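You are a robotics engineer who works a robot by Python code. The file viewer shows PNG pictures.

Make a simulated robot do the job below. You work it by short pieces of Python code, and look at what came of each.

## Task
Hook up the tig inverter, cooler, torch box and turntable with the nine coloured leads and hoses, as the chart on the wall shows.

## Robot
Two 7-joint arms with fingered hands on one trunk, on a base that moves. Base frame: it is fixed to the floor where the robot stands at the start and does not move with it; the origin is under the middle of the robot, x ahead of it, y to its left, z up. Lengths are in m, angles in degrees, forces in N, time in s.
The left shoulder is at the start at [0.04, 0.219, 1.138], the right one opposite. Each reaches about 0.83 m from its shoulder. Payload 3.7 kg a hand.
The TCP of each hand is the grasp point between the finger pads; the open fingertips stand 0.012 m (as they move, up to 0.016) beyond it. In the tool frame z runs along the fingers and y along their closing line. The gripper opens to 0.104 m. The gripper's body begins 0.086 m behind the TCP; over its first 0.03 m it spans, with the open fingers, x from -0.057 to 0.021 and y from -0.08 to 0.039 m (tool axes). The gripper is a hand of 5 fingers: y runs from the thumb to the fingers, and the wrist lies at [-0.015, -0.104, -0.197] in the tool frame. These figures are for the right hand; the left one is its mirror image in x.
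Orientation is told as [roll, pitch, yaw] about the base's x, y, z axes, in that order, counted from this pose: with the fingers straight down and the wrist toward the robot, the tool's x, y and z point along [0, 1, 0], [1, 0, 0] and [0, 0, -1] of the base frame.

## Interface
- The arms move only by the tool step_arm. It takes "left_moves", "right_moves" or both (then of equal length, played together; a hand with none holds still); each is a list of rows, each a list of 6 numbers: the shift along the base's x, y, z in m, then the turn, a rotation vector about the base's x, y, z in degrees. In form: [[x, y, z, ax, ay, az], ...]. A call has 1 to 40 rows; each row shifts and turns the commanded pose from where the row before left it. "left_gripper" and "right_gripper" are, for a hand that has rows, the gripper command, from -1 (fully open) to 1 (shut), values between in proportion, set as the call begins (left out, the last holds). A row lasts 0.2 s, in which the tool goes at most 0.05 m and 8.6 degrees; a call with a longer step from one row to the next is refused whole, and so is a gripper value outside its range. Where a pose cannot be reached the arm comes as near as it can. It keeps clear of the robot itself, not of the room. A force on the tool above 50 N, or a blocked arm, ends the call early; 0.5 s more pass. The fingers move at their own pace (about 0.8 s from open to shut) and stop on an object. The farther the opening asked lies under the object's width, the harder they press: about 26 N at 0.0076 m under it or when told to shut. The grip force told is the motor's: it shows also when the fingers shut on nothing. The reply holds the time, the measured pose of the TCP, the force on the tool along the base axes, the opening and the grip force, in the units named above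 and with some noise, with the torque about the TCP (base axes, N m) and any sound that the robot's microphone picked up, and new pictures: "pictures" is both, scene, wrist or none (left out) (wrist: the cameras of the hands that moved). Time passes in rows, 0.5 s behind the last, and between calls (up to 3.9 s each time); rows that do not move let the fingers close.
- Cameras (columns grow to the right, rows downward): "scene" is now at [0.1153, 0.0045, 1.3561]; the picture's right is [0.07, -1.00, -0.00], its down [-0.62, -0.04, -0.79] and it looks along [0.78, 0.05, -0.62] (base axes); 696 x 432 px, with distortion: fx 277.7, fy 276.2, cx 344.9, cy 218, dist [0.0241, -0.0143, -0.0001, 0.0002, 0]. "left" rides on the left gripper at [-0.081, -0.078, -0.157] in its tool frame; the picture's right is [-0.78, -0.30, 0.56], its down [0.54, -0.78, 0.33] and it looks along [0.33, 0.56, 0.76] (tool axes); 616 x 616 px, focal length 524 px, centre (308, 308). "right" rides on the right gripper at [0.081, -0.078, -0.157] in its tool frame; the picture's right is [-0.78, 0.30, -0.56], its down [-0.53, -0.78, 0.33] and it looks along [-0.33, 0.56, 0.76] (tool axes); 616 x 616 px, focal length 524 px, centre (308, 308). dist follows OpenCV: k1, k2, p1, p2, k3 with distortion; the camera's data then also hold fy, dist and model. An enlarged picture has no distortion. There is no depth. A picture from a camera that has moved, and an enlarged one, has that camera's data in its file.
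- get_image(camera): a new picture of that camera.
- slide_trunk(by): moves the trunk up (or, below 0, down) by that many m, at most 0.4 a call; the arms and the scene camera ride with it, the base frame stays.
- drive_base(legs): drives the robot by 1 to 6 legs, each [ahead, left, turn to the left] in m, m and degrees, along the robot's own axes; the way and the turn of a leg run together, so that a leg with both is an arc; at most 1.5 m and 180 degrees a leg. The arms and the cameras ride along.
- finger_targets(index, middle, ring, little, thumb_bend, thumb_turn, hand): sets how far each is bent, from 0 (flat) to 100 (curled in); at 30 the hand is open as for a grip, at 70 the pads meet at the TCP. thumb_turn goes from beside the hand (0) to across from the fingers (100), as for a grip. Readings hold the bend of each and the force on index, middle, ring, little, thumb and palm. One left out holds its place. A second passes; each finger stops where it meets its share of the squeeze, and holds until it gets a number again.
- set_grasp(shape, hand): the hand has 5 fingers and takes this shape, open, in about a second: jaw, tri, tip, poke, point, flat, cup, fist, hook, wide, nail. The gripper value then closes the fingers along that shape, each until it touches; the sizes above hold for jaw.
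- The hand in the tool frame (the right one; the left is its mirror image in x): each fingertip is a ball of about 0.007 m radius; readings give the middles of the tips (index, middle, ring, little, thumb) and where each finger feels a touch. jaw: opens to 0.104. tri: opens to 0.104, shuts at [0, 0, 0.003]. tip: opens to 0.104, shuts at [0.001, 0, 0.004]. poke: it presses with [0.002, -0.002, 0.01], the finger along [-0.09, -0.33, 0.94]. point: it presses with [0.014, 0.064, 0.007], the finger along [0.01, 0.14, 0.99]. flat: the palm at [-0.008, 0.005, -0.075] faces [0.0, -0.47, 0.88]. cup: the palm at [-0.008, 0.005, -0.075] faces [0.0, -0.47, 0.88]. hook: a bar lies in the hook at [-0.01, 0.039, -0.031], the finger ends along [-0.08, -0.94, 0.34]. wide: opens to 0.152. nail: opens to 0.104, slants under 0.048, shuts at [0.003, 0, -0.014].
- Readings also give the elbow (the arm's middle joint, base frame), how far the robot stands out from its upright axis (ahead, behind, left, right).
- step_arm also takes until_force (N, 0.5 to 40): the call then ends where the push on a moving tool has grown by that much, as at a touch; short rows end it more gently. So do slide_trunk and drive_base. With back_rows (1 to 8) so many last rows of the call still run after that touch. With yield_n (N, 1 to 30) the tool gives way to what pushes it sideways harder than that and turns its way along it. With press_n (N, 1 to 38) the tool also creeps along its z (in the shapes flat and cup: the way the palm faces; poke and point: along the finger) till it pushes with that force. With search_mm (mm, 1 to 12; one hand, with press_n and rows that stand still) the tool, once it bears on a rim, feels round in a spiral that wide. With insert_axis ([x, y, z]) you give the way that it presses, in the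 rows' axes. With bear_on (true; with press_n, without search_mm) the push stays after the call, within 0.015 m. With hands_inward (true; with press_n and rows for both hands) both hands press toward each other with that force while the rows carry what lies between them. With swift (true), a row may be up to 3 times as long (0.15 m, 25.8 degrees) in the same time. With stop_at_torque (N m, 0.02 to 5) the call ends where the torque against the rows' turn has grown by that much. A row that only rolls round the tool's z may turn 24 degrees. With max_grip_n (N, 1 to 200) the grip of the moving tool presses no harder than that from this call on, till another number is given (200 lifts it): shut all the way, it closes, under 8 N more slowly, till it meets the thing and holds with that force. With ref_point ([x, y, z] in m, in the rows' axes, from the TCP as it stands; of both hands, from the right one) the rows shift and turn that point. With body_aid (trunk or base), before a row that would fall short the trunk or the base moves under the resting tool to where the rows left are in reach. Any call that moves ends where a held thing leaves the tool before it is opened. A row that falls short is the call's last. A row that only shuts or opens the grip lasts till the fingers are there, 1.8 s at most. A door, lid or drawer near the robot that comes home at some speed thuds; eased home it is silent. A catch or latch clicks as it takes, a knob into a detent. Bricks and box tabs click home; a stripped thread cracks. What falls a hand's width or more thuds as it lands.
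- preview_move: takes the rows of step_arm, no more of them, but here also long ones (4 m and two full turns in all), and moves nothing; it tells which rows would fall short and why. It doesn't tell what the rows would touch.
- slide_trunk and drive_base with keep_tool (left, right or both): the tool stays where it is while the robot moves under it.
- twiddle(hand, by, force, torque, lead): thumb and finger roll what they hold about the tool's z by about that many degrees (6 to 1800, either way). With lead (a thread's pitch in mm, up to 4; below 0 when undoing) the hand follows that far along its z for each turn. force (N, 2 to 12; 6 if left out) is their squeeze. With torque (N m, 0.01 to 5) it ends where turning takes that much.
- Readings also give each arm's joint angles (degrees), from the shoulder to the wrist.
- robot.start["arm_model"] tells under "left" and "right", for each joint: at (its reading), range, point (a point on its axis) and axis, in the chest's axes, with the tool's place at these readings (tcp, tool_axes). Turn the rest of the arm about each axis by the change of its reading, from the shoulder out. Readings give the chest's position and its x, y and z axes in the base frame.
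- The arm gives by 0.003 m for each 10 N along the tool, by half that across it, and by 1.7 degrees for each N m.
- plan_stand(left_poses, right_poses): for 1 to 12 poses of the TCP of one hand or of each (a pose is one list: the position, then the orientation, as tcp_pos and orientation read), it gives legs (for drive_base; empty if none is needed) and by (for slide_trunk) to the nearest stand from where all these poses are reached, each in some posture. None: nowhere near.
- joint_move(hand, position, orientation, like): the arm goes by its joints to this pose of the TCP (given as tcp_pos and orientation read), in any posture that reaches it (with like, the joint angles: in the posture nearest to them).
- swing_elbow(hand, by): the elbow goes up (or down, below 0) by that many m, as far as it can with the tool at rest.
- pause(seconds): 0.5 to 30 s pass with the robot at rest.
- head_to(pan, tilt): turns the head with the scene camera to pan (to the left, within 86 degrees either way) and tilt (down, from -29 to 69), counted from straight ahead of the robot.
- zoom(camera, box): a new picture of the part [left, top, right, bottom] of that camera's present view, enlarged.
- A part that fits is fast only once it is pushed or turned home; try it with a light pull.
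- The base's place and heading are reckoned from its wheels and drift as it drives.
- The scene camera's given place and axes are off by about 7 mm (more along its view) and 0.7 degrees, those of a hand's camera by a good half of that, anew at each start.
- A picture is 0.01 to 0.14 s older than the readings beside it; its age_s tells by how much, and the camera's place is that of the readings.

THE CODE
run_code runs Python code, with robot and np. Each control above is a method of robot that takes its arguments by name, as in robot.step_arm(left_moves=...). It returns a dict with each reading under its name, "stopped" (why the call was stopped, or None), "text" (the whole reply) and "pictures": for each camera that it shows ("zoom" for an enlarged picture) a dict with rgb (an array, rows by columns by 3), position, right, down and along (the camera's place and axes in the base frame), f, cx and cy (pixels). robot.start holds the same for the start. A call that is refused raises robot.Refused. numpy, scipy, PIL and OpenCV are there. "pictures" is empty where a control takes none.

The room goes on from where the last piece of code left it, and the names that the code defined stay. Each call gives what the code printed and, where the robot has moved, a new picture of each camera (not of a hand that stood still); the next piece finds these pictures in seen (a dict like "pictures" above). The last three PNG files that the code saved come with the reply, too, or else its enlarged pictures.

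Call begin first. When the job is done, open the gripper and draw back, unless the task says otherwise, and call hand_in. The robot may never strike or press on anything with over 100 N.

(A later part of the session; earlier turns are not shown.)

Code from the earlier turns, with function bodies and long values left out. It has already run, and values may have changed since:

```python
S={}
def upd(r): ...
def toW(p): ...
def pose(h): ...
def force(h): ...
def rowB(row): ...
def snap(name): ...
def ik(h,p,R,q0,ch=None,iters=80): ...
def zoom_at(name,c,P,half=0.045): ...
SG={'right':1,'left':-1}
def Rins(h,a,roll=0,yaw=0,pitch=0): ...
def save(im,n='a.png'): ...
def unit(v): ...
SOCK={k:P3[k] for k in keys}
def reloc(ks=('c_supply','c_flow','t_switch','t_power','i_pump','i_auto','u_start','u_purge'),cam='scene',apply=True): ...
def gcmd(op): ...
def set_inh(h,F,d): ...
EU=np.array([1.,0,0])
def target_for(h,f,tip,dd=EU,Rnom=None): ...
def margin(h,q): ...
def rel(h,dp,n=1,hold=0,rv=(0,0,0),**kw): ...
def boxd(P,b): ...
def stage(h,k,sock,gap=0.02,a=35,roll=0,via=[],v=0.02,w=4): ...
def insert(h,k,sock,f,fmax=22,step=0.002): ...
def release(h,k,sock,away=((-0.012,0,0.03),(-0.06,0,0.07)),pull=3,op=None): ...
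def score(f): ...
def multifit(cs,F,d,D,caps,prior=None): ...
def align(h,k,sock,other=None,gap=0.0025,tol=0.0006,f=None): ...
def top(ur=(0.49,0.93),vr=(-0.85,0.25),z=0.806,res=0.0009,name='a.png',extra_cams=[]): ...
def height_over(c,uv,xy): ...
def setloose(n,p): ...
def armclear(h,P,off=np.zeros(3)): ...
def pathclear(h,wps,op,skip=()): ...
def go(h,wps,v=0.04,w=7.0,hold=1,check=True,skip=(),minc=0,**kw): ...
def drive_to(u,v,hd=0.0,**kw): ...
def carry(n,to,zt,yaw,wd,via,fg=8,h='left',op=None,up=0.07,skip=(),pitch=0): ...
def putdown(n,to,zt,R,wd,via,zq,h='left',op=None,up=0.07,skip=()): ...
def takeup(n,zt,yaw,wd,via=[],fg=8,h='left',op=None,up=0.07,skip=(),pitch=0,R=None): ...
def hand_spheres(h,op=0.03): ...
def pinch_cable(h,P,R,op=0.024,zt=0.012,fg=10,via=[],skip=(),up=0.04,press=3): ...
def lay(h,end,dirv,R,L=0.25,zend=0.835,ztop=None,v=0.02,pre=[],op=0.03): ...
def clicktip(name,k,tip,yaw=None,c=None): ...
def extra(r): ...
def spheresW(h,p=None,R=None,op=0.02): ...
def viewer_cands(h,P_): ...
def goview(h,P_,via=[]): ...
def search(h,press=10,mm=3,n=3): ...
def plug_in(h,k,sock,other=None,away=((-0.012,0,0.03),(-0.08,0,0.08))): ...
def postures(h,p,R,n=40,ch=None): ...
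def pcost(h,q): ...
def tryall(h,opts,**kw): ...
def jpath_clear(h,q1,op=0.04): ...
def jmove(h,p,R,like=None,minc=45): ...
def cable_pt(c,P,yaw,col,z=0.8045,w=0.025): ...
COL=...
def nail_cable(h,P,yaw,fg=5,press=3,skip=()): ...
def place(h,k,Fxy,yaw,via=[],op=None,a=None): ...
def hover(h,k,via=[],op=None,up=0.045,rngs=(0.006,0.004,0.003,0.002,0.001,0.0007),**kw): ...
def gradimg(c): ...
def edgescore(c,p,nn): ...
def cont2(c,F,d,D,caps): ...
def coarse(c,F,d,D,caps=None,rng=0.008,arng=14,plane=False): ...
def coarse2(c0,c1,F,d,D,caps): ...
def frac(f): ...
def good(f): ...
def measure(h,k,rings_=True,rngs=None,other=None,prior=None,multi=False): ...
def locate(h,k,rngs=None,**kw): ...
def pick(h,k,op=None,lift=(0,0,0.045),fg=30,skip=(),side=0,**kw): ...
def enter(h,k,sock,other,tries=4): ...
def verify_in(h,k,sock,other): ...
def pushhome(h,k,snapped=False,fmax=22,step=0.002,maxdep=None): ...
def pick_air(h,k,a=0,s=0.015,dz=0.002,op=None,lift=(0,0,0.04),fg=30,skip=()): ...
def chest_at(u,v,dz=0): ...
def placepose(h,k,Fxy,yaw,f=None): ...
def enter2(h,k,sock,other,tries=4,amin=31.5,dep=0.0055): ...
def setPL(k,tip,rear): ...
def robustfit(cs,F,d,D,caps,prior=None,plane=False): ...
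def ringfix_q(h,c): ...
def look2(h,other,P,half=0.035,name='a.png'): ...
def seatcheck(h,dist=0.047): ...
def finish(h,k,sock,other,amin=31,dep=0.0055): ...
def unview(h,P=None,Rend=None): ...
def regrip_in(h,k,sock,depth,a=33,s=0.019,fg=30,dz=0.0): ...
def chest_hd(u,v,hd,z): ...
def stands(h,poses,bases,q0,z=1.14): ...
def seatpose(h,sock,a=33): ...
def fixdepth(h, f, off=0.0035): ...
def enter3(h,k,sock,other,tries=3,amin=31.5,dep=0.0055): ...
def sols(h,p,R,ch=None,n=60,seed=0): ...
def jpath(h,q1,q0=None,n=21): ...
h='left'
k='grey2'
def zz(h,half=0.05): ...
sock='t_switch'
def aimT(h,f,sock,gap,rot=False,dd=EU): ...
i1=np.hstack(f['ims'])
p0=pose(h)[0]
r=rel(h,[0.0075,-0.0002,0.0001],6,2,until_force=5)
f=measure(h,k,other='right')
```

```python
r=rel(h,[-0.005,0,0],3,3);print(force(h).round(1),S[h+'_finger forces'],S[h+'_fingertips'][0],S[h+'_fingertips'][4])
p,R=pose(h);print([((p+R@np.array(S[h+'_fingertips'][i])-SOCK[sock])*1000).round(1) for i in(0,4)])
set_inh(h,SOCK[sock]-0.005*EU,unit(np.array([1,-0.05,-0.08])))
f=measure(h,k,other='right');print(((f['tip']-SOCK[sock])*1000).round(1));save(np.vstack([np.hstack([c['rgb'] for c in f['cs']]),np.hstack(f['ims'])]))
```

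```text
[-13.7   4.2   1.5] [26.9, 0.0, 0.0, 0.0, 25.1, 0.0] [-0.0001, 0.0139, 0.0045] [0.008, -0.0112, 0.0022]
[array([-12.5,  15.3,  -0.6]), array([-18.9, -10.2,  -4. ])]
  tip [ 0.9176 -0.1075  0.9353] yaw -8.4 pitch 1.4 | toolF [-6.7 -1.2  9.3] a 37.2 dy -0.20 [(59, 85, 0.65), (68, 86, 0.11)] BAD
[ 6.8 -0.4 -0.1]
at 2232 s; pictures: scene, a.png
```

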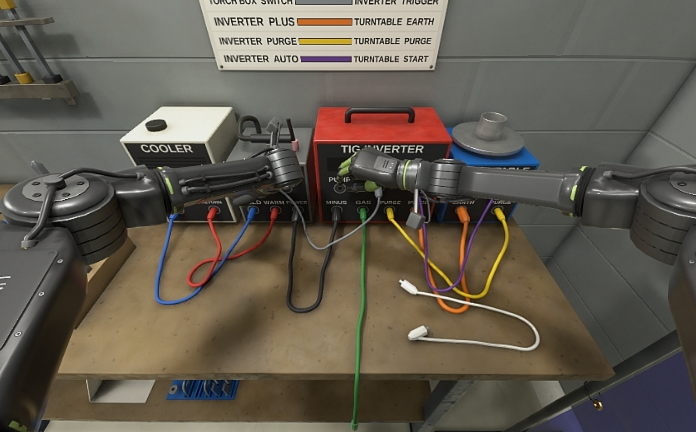

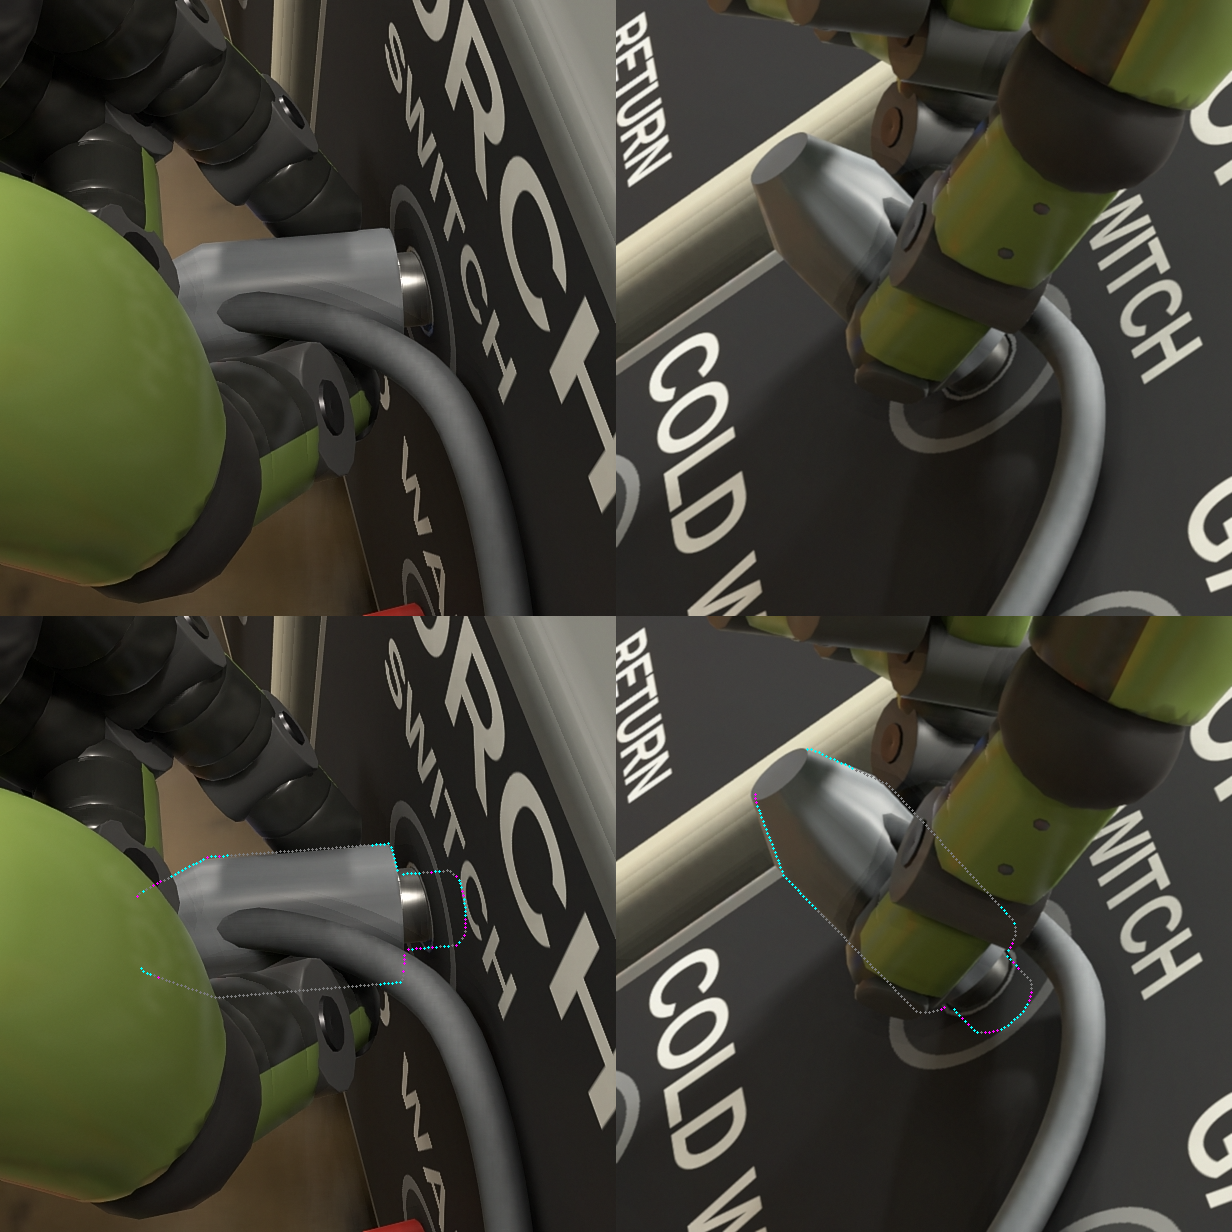

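```python
def tipsW(h,sock):
    p,R=pose(h);return [((p+R@np.array(S[h+'_fingertips'][i])-SOCK[sock])*1000).round(1) for i in(0,4)]
for i in range(5):
    if force(h)[0]>-4.5:break
    r=rel(h,[-0.002,-0.0003,0],1,3);print(force(h).round(1),tipsW(h,sock),S[h+'_finger forces'])
print(robot.preview_move(left_moves=[rowB([0.003,0,0,0,0,2.5])]*4)['text'][:200])
r=rel(h,[0,-0.001,0],4,3,rv=(0,0,8));print(force(h).round(1),tipsW(h,sock),S[h+'_finger forces'],S[h+'_joint angles'])
set_inh(h,SOCK[sock]-0.005*EU,unit(np.array([1,-0.03,0])))
f=measure(h,k,other='right');print(((f['tip']-SOCK[sock])*1000).round(1));save(np.vstack([np.hstack([c['rgb'] for c in f['cs']]),np.hstack(f['ims'])]))
```

```text
[-10.6   3.6   1.6] [array([-12.3,  16.3,  -0.3]), array([-17.7, -10.2,  -2.8])] [27.1, 0.1, 0.0, 0.1, 24.8, 0.0]
[-7.   2.8  2.8] [array([-13.1,  15.7,   0.6]), array([-18.5, -10.7,  -1.9])] [27.4, 0.0, 0.1, 0.0, 24.7, 0.0]
[-2.1  3.4  0.7] [array([-14.3,  14.4,   0.4]), array([-18.8, -12.8,  -1.6])] [28.0, 0.0, 0.0, 0.0, 24.0, 0.1]
every row is in reach
left fingertips at the last pose, as now bent (base frame): [[0.893, 0.187, 0.936], [0.862, 0.148, 0.978], [0.847, 0.138, 0.973], [0.838, 0.131, 0.969], [0.902, 0.161, 0.934]]
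[-2.8  1.6  1.6] [array([-15.4,  14.6,  -0.4]), array([-16.5, -11.5,  -2.5])] [27.2, 0.0, 0.1, 0.0, 24.0, 0.1] [90.9, 17.7, -105.2, 64.7, 48.3, -94.9, 164.4]
  no rings left
  tip [ 0.9158 -0.1087  0.9368] yaw -1.1 pitch 3.8 | toolF [-7.2 -2.9  8.2] a 35.1 dy -0.21 [(60, 80, -0.22), (55, 74, 0.14)] BAD
[ 5.  -1.6  1.4]
at 2236 s; pictures: scene, left, a.png
```

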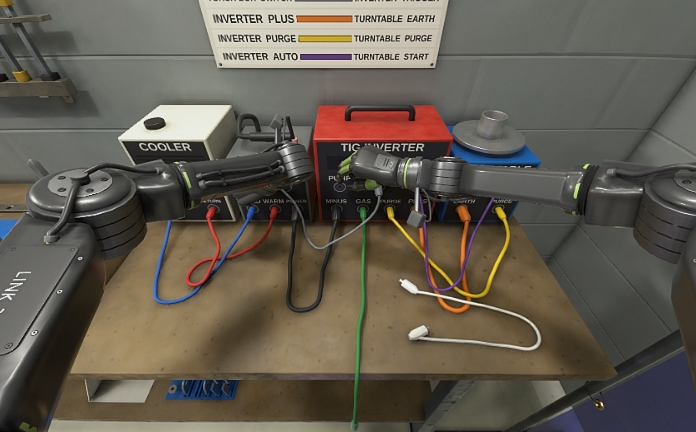

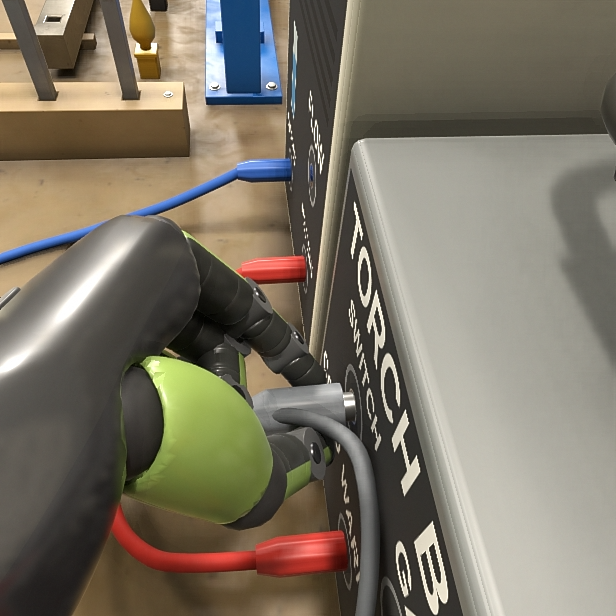

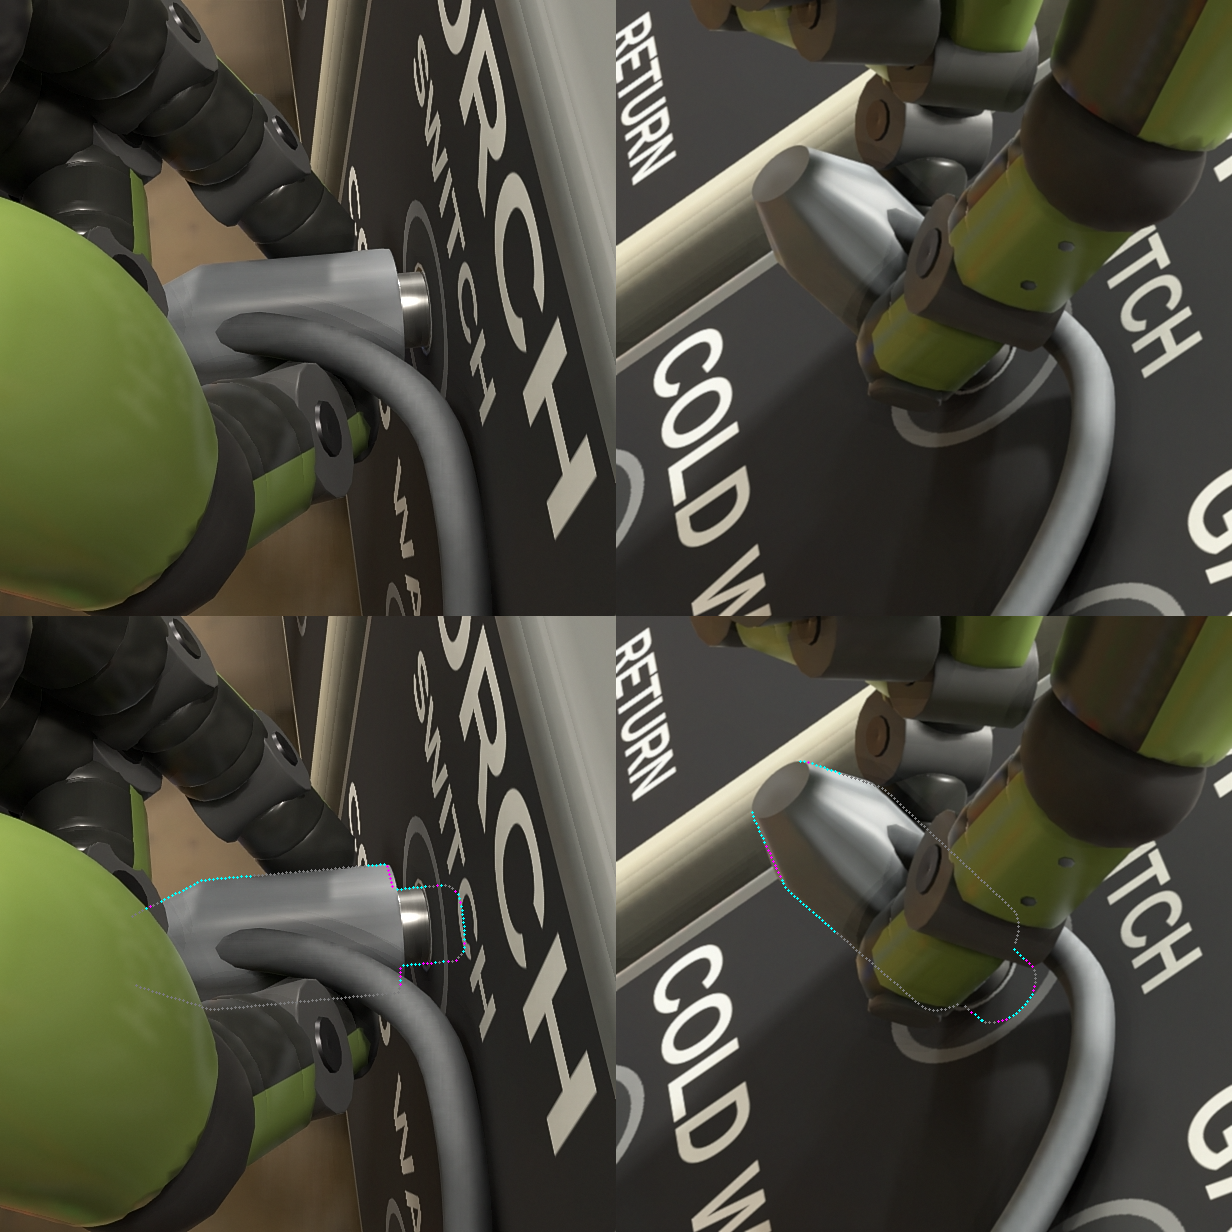

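```python
r=rel(h,[0.001,-0.0008,0.0005],1,2);print(force(h).round(1),tipsW(h,sock))
sn=pushhome(h,k,maxdep=0.010,fmax=24);print(tipsW(h,sock))
look2(h,'right',SOCK[sock]-0.015*EU,name='a.png')
```

```text
[-6.   2.5  0.8] [array([-15. ,  14.5,  -0.2]), array([-17.8, -12. ,  -2.9])]
-0.8:-9,3,1 2.5:-9,3,1 4.6:-8,3,1['heard: snap'] 3.9:-11,2,1 4.4:-13,3,3 6.0:-18,3,4
snapped True 0.0112 [27.5, 0.0, 0.1, 0.0, 24.6, 0.0]
[array([-10.4,  12.7,   2.6]), array([-12.9, -12.5,  -0.2])]
at 2241 s; pictures: scene, left, a.png
```

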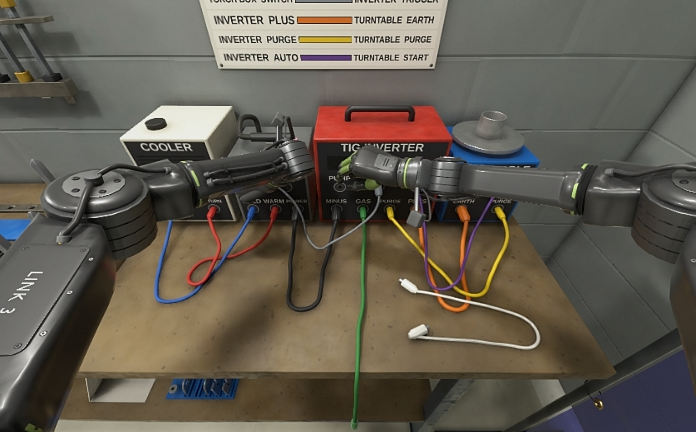

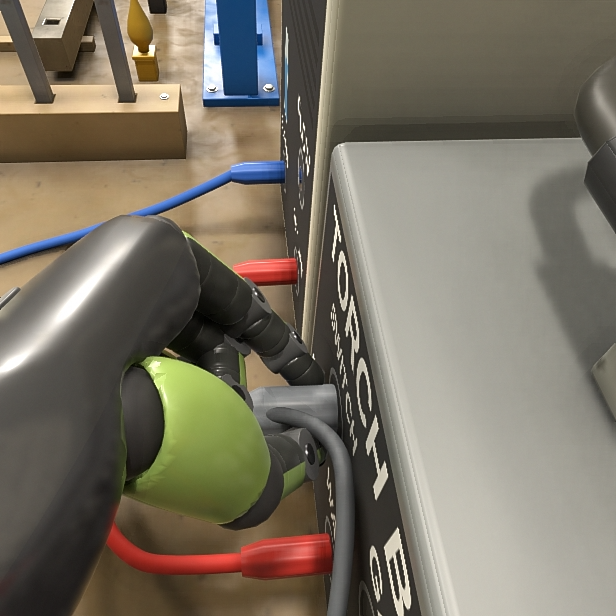

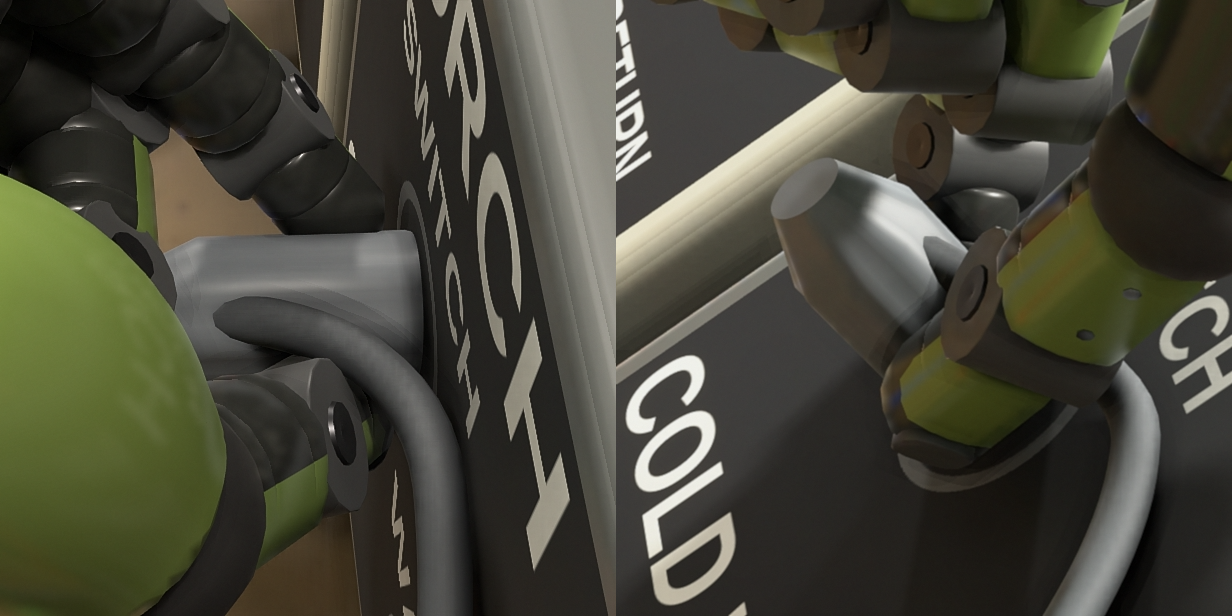

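```python
release(h,k,sock,away=((-0.03,0,0.004),(-0.055,0,0.025),(-0.08,0,0.07)),op=0.036)
look2(h,'right',SOCK[sock]-0.015*EU,name='a.png',half=0.06)
```

```text
pull -1.8:-7.6 -1.7:-5.3 -2.0:-2.5 -2.1:-2.0 -2.5:0.7 -3.6:4.3
released [ 1.   0.1 -0.7] []
at 2253 s; pictures: scene, left, a.png
```

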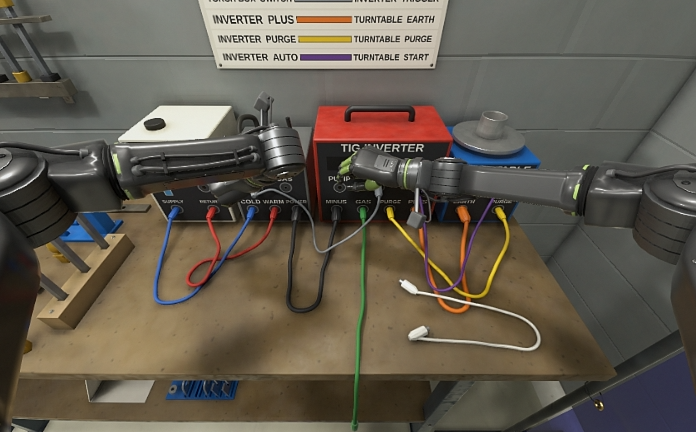

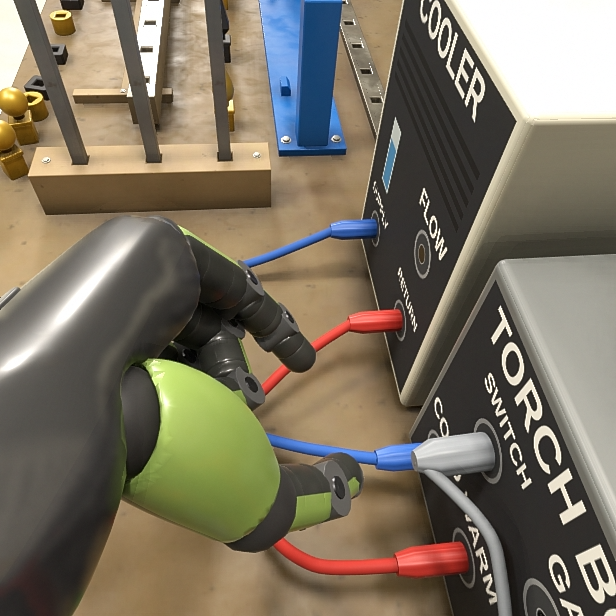

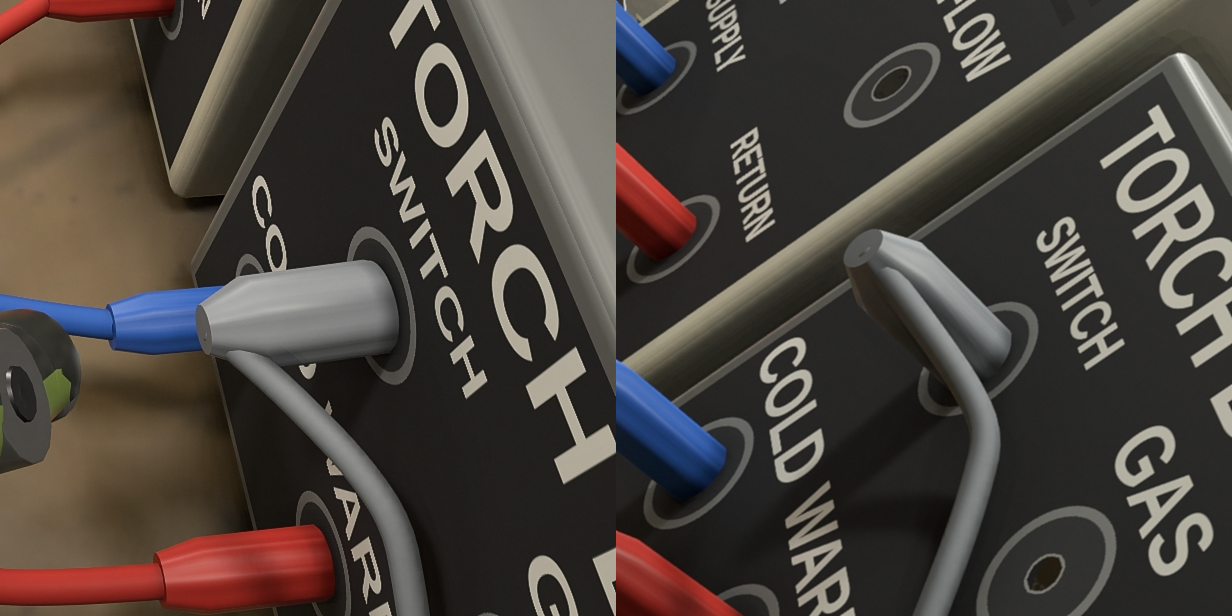

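```python
go('left',[(np.array([0.72,-0.06,1.08]),Rins('left',20,0,-45))])
unview('right',[0.70,-0.47,1.09],Rins('right',10,0,70));upd(robot.swing_elbow(hand='right',by=-0.1));print(toW(S['right_elbow']))
r=drive_to(0.135,-0.335,0);reloc(['c_flow','t_gas','i_pump'])
top(ur=(0.40,0.93),vr=(-0.7,0.2),name='a.png',res=0.0008)
for hh,opts in(('left',[(0,-6),(0,-25),(25,-6),(25,-25),(-20,-6)]),('right',[(0,-6),(0,174),(0,155),(20,174),(20,-6)])):
    for a_,y_ in opts:
        q,e=ik(hh,np.array([0.535,-0.35,0.812]),Rins(hh,a_,0,y_),S[hh+'_joint angles'])
        print(hh,a_,y_,q.round(0),round(e,3),round(margin(hh,q)),sols(hh,np.array([0.535,-0.35,0.812]),Rins(hh,a_,0,y_),n=15)[:2])
```

```text
right [119.1, 41.3, -98.8, 115.3, -103.5, 84.0, -82.3] [ 0.4766 -0.7565  1.2703]
[ 0.5117 -0.7462  1.1787]
reloc 3 shift mm [-1.1  0.1] deg -0.13 res mm [0.16 0.07 0.15] base [ 0.138 -0.33  -0.311]
left 0 -6 [  78.   -7. -102.   79.   75. -114.  171.] 0.005 1 [(1, [78, -7, -103, 80, -104, 114, -7], [0.48, -0.17, 1.08], (157, 'link3', 'table'))]
left 0 -25 [  83.   -5. -108.   89.   71. -108.  162.] 0.0 7 [(1, [77, -4, -102, 89, -116, 114, -21], [0.49, -0.15, 1.07], (159, 'link3', 'table'))]
left 25 -6 [  66.   -1.  -95.   86.   41. -114.  171.] 0.071 1 [(6, [83, -9, -114, 94, 67, -109, -160], [0.49, -0.18, 1.1], (148, 'link3', 'table')), (2, [80, -8, -111, 94, -116, 113, 18], [0.48, -0.17, 1.08], (148, 'link3', 'table'))]
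left 25 -25 [  69.    4. -102.  104.   37. -114.  171.] 0.021 1 [(4, [90, -7, -121, 105, 61, -99, -168], [0.49, -0.17, 1.13], (159, 'link3', 'table')), (3, [2, -20, -45, 105, 122, 103, -84], [0.2, -0.23, 0.85], (159, 'link3', 'table'))]
left -20 -6 [  81.  -12. -107.   60.   91. -114.  151.] 0.0 1 [(1, [97, -22, -137, 60, -56, 95, -35], [0.47, -0.24, 1.17], (151, 'link3', 'table')), (1, [81, -12, -107, 60, -89, 114, -29], [0.48, -0.2, 1.09], (151, 'link3', 'table'))]
right 0 -6 [  81.   -1. -105.   82.  -96.  111.    2.] 0.0 4 [(1, [79, -1, -102, 82, -99, 114, 1], [0.49, -0.53, 1.08], (157, 'link3', 'table'))]
right 0 174 [ 111.   16. -146.  110.  -94.    0. -171.] 0.018 1 [(38, [59, 36, -77, 106, 77, -56, -20], [0.41, -0.72, 1.01], (157, 'link3', 'table')), (28, [30, 18, -36, 106, 58, -87, -34], [0.34, -0.64, 0.89], (109, 'link3', 'table'))]
right 0 155 [  70.   38.  -93.  114. -121.   46. -163.] 0.0 9 [(30, [51, 36, -71, 114, 56, -60, 6], [0.39, -0.72, 0.98], (152, 'link3', 'table')), (7, [107, 21, -140, 114, -146, 15, -109], [0.47, -0.65, 1.22], (157, 'link3', 'table'))]
right 20 174 [ 106.   28. -137.  109.  -89.   14. -171.] 0.112 1 [(47, [57, 30, -70, 89, 97, -68, -30], [0.42, -0.69, 1.0], (140, 'link3', 'table')), (37, [48, 26, -57, 89, 88, -78, -29], [0.4, -0.67, 0.96], (122, 'link3', 'table'))]
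right 20 -6 [  81.   -3. -109.   93. -108.  112.   21.] 0.0 3 [(10, [87, -6, -116, 93, 80, -105, -157], [0.49, -0.5, 1.12], (144, 'link3', 'table')), (1, [80, -3, -108, 93, 71, -114, -159], [0.49, -0.52, 1.08], (144, 'link3', 'table'))]
at 2265 s; pictures: scene, right, left, a.png
```

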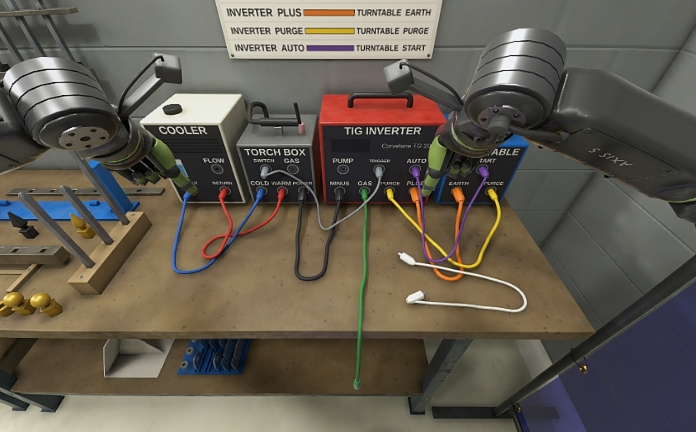

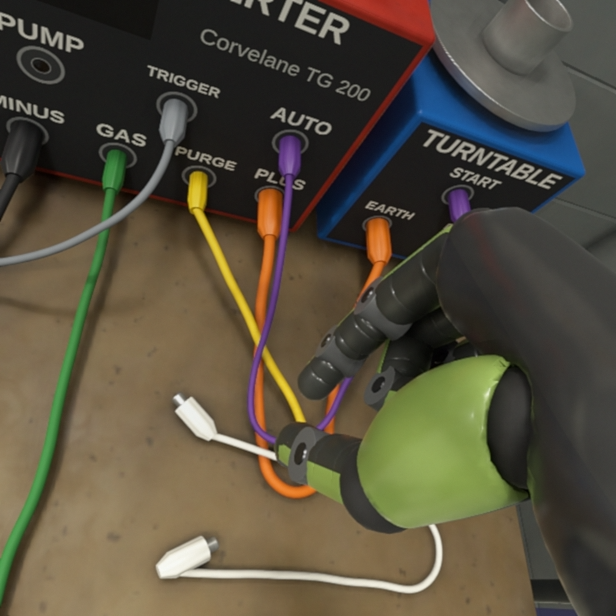

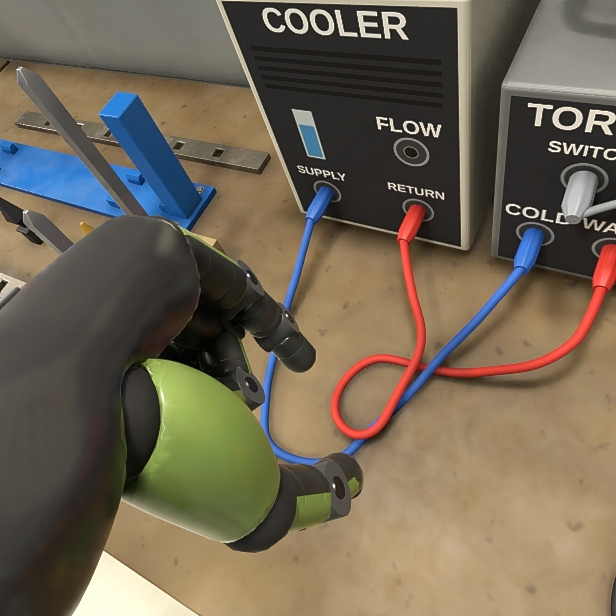

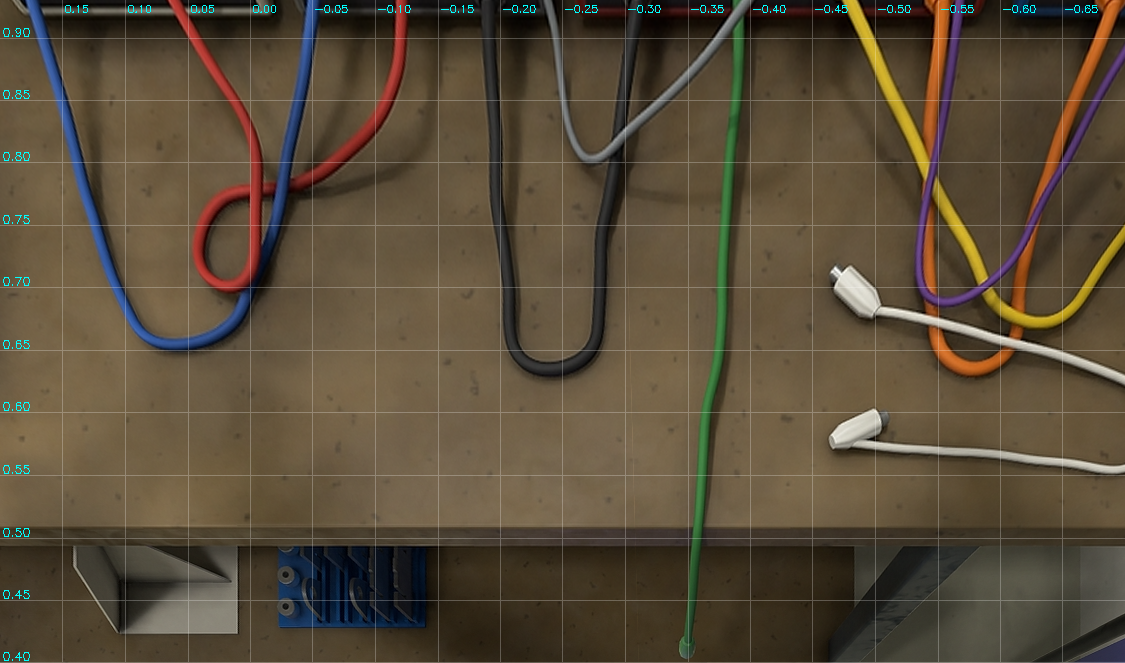

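```python
h='right';Rg=Rins(h,0,-4*SG[h],155)
go(h,[(np.array([0.60,-0.40,1.0]),Rins(h,5,0,110)),(np.array([0.535,-0.365,0.87]),Rg)],right_gripper=gcmd(0.03));print(S[h+'_joint angles'],toW(S['right_elbow']))
upd(robot.pause(seconds=0.5));c=snap(h);cs_=snap('scene')
for z_ in(0.804,0.81,0.816):
    print(z_,cable_pt(c,(0.535,-0.348),170,COL['green'],z=z_))
save(zoom_at(h,c,np.array([0.53,-0.348,0.805]),0.07)['rgb'])
```

```text
[70.5, 43.7, -84.2, 120.5, -114.9, 50.4, -166.2] [ 0.4057 -0.757   1.0658]
cable [(-0.015, np.float64(6.5), np.float64(8.1)), (0, np.float64(9.5), np.float64(8.7)), (0.015, np.float64(12.7), np.float64(8.4))]
0.804 (array([ 0.5333, -0.3574,  0.804 ]), np.float64(181.58512622485512))
cable [(-0.015, np.float64(7.7), np.float64(8.1)), (0, np.float64(11.0), np.float64(8.1)), (0.015, np.float64(13.9), np.float64(8.4))]
0.81 (array([ 0.5331, -0.3587,  0.81  ]), np.float64(181.58512622485512))
cable [(-0.015, np.float64(9.1), np.float64(7.8)), (0, np.float64(12.4), np.float64(7.8)), (0.015, np.float64(15.2), np.float64(8.1))]
0.816 (array([ 0.5329, -0.36  ,  0.816 ]), np.float64(181.58512622485512))
at 2268 s; pictures: scene, right, a.png
```

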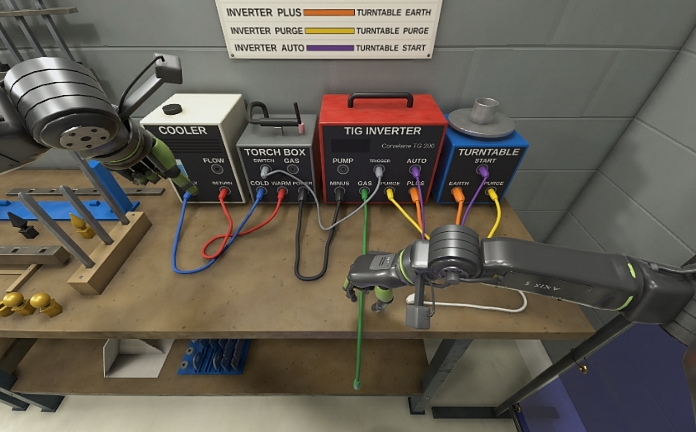

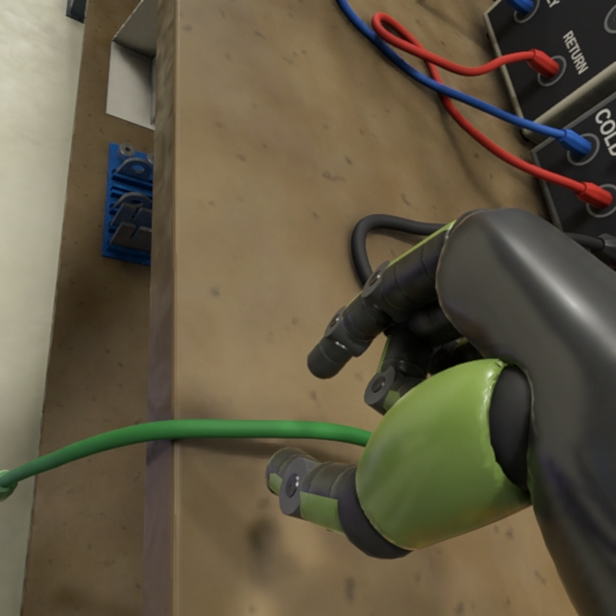

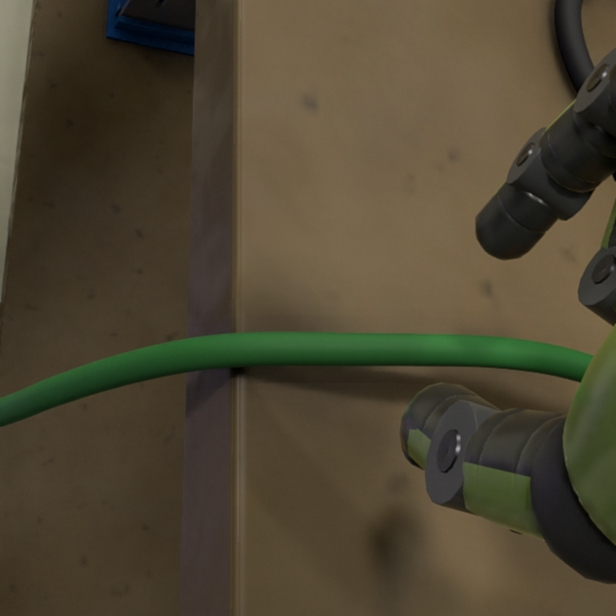

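```python
Rg=Rins(h,0,-4*SG[h],157)
pinch_cable(h,(0.528,-0.357),Rg,op=0.028,fg=10,press=2)
print(S[h+'_joint angles'],S[h+'_fingertips'])
save(zz(h,0.04))
```

```text
at [ 0.6 -0.6  1.4] [0.  0.  1.8] [0.0, 0.0, 0.0, 0.0, 0.4, 0.0]
shut [-1.3 -1.3  2.5] 0.0 [0.0, 0.0, 0.1, 0.0, 1.5, 0.1] [ 0.4 -1.8  2.7]
lifted 0.0 [0.0, 0.0, 0.1, 0.0, 0.0, 0.0] [ 0.6 -0.3 -1.1] []
[67.0, 42.8, -85.8, 119.1, -118.1, 47.5, -168.1] [[0.0008, 0.0075, 0.0056], [-0.0083, -0.0026, -0.0584], [-0.0257, -0.0043, -0.0647], [-0.0367, -0.005, -0.0696], [0.0009, -0.0101, 0.005]]
at 2279 s; pictures: scene, right, a.png
```

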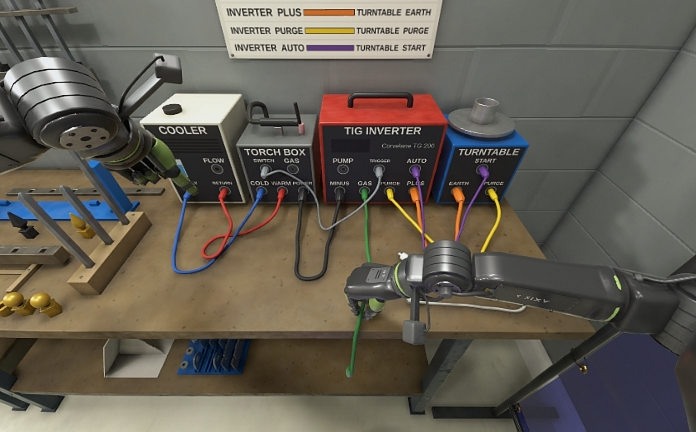

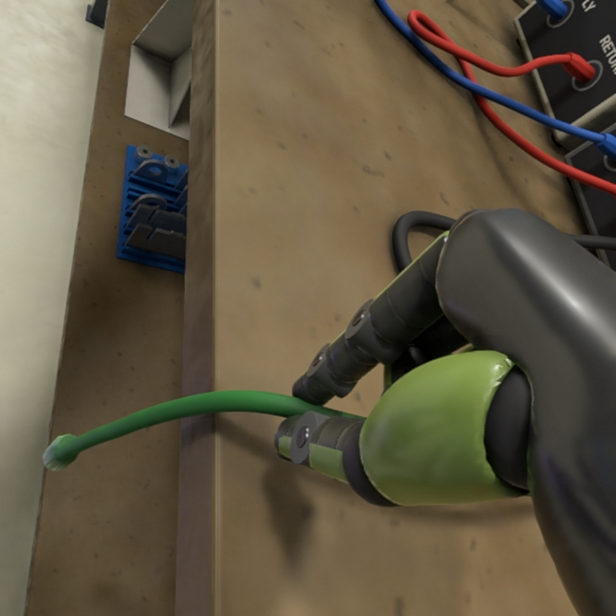

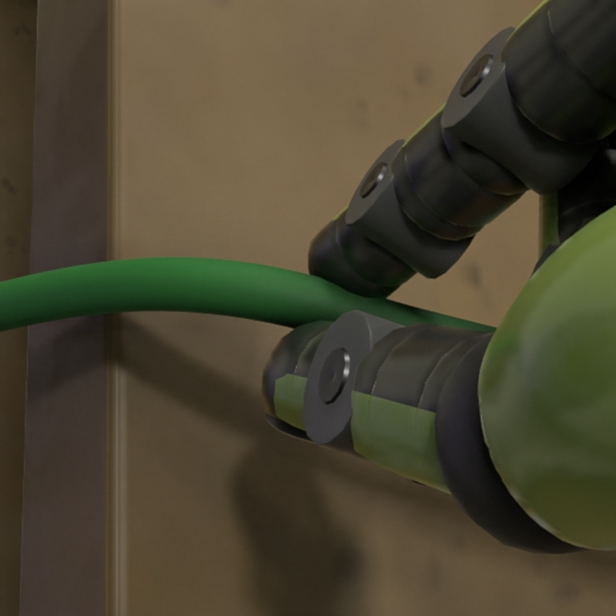

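```python
go(h,[(np.array([0.55,-0.357,0.90]),Rins(h,0,-4*SG[h],152)),(np.array([0.575,-0.355,0.985]),Rins(h,0,-4*SG[h],145))],v=0.012,hold=4)
print(S[h+'_opening'],S[h+'_finger forces'],force(h).round(1),S[h+'_fingertips'][0],S[h+'_fingertips'][4],S[h+'_joint angles'])
```

```text
0.0 [0.0, 0.0, 0.1, 0.0, 0.1, 0.1] [-0.5  0.5 -0.8] [0.0008, 0.0075, 0.0056] [-0.0008, -0.0102, 0.0053] [82.8, 39.1, -75.6, 117.0, -106.3, 62.9, -155.8]
at 2284 s; pictures: scene, right
```

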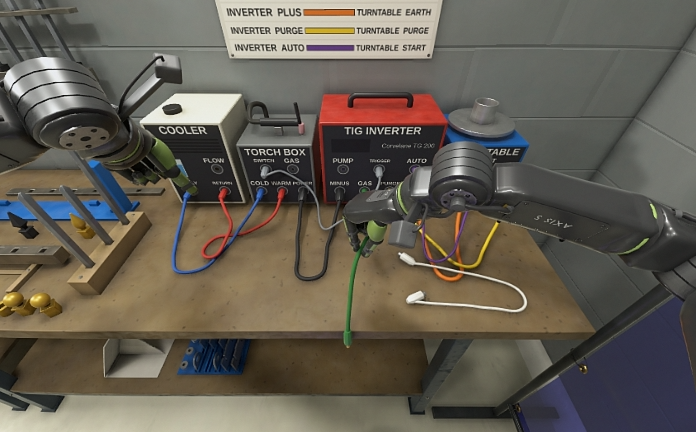

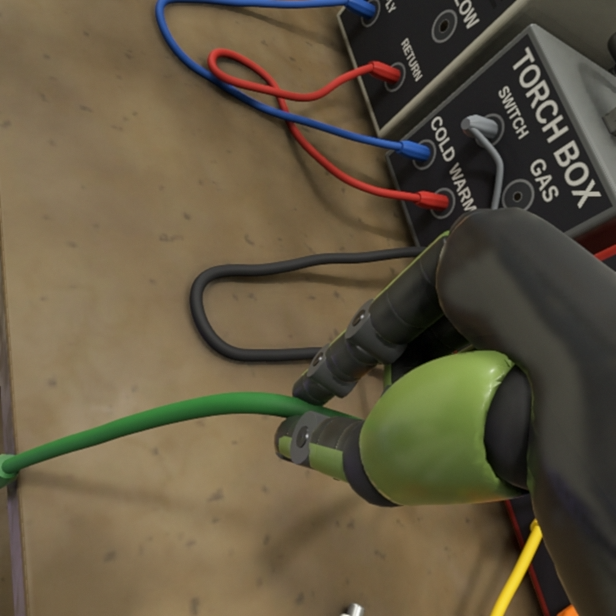

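```python
go(h,[(np.array([0.63,-0.32,1.0]),Rins(h,0,-4*SG[h],125)),(np.array([0.69,-0.26,0.99]),Rins(h,0,-4*SG[h],92)),(np.array([0.733,-0.215,0.96]),Rins(h,0,-4*SG[h],62))],v=0.012,w=4,hold=6)
print(S[h+'_joint angles'],S[h+'_fingertips'][0],S[h+'_fingertips'][4])
```

```text
[89.2, -19.0, -87.2, 44.8, -133.8, 92.2, -90.3] [0.0008, 0.0075, 0.0056] [-0.0008, -0.0102, 0.0053]
at 2291 s; pictures: scene, right
```

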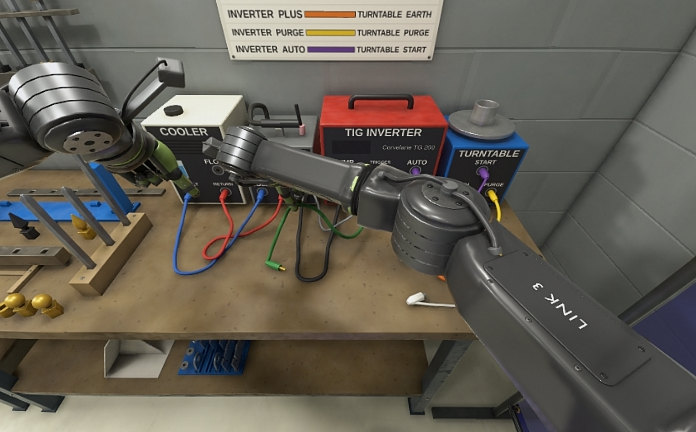

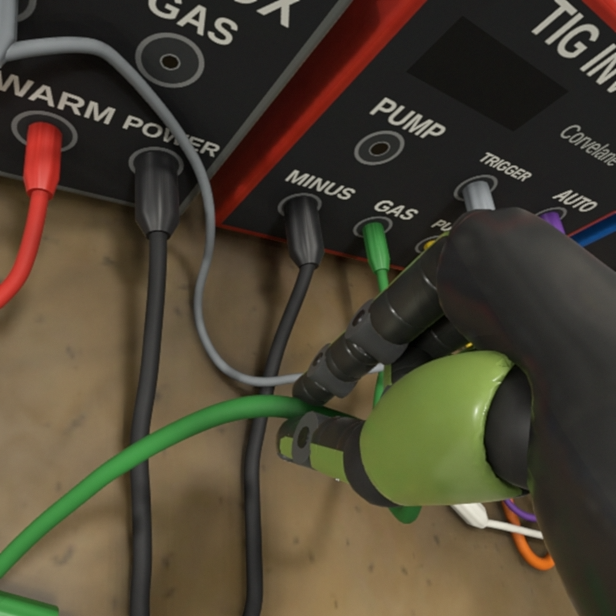

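```python
go('left',[(np.array([0.56,0.06,1.12]),Rins('left',15,0,-60))])
go(h,[(np.array([0.745,-0.22,1.04]),Rins(h,0,-4*SG[h],55))],v=0.012,w=4,hold=8)
print(S[h+'_joint angles'])
c=snap('scene');save(zoom_at('scene',c,np.array([0.72,-0.16,0.88]),0.17)['rgb'])
```

```text
Traceback (most recent call last):
  File "code260", line 2, in <module>
    go(h,[(np.array([0.745,-0.22,1.04]),Rins(h,0,-4*SG[h],55))],v=0.012,w=4,hold=8)
    ~~^^^^^^^^^^^^^^^^^^^^^^^^^^^^^^^^^^^^^^^^^^^^^^^^^^^^^^^^^^^^^^^^^^^^^^^^^^^^^
  File "code62", line 36, in go
    if not t.startswith('every row'): raise RuntimeError(t.split('\n')[0])
                                      ^^^^^^^^^^^^^^^^^^^^^^^^^^^^^^^^^^^^
RuntimeError: right hand would fall short: row 5, 6, 7 (row 5: joint 2 at its end (1 is at the shoulder); short by 0.008 m and 1.0 degrees; no clear posture reaches the last pose from here; it does with the base 0.1 m ahead and 0.0 to the left; it does with the tool turned by [14.0, -4.0, 1.0] degrees about the base axes; with body_aid the robot looks for a place from which the rows are in reach)
at 2292 s; pictures: scene, left
```

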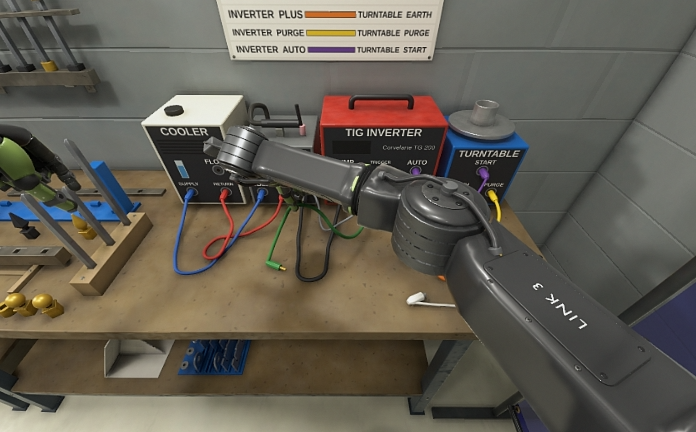

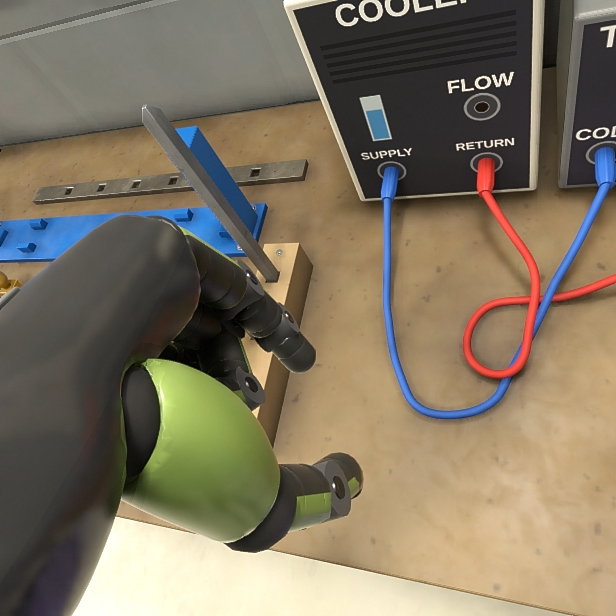

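```python
r=upd(robot.slide_trunk(by=0.07));print(pose(h)[0],r['stopped'])
r=drive_to(0.19,-0.315,0);reloc(['c_flow','t_gas','i_pump','t_switch']);print(pose(h)[0])
upd(robot.pause(seconds=1.5))
c=snap('scene');save(zoom_at('scene',c,np.array([0.74,-0.16,0.88]),0.17)['rgb'])
```

```text
[ 0.7324 -0.217   1.0322] None
reloc failed 1
[ 0.7836 -0.2031  1.0324]
at 2298 s; pictures: scene, right, left, a.png
```

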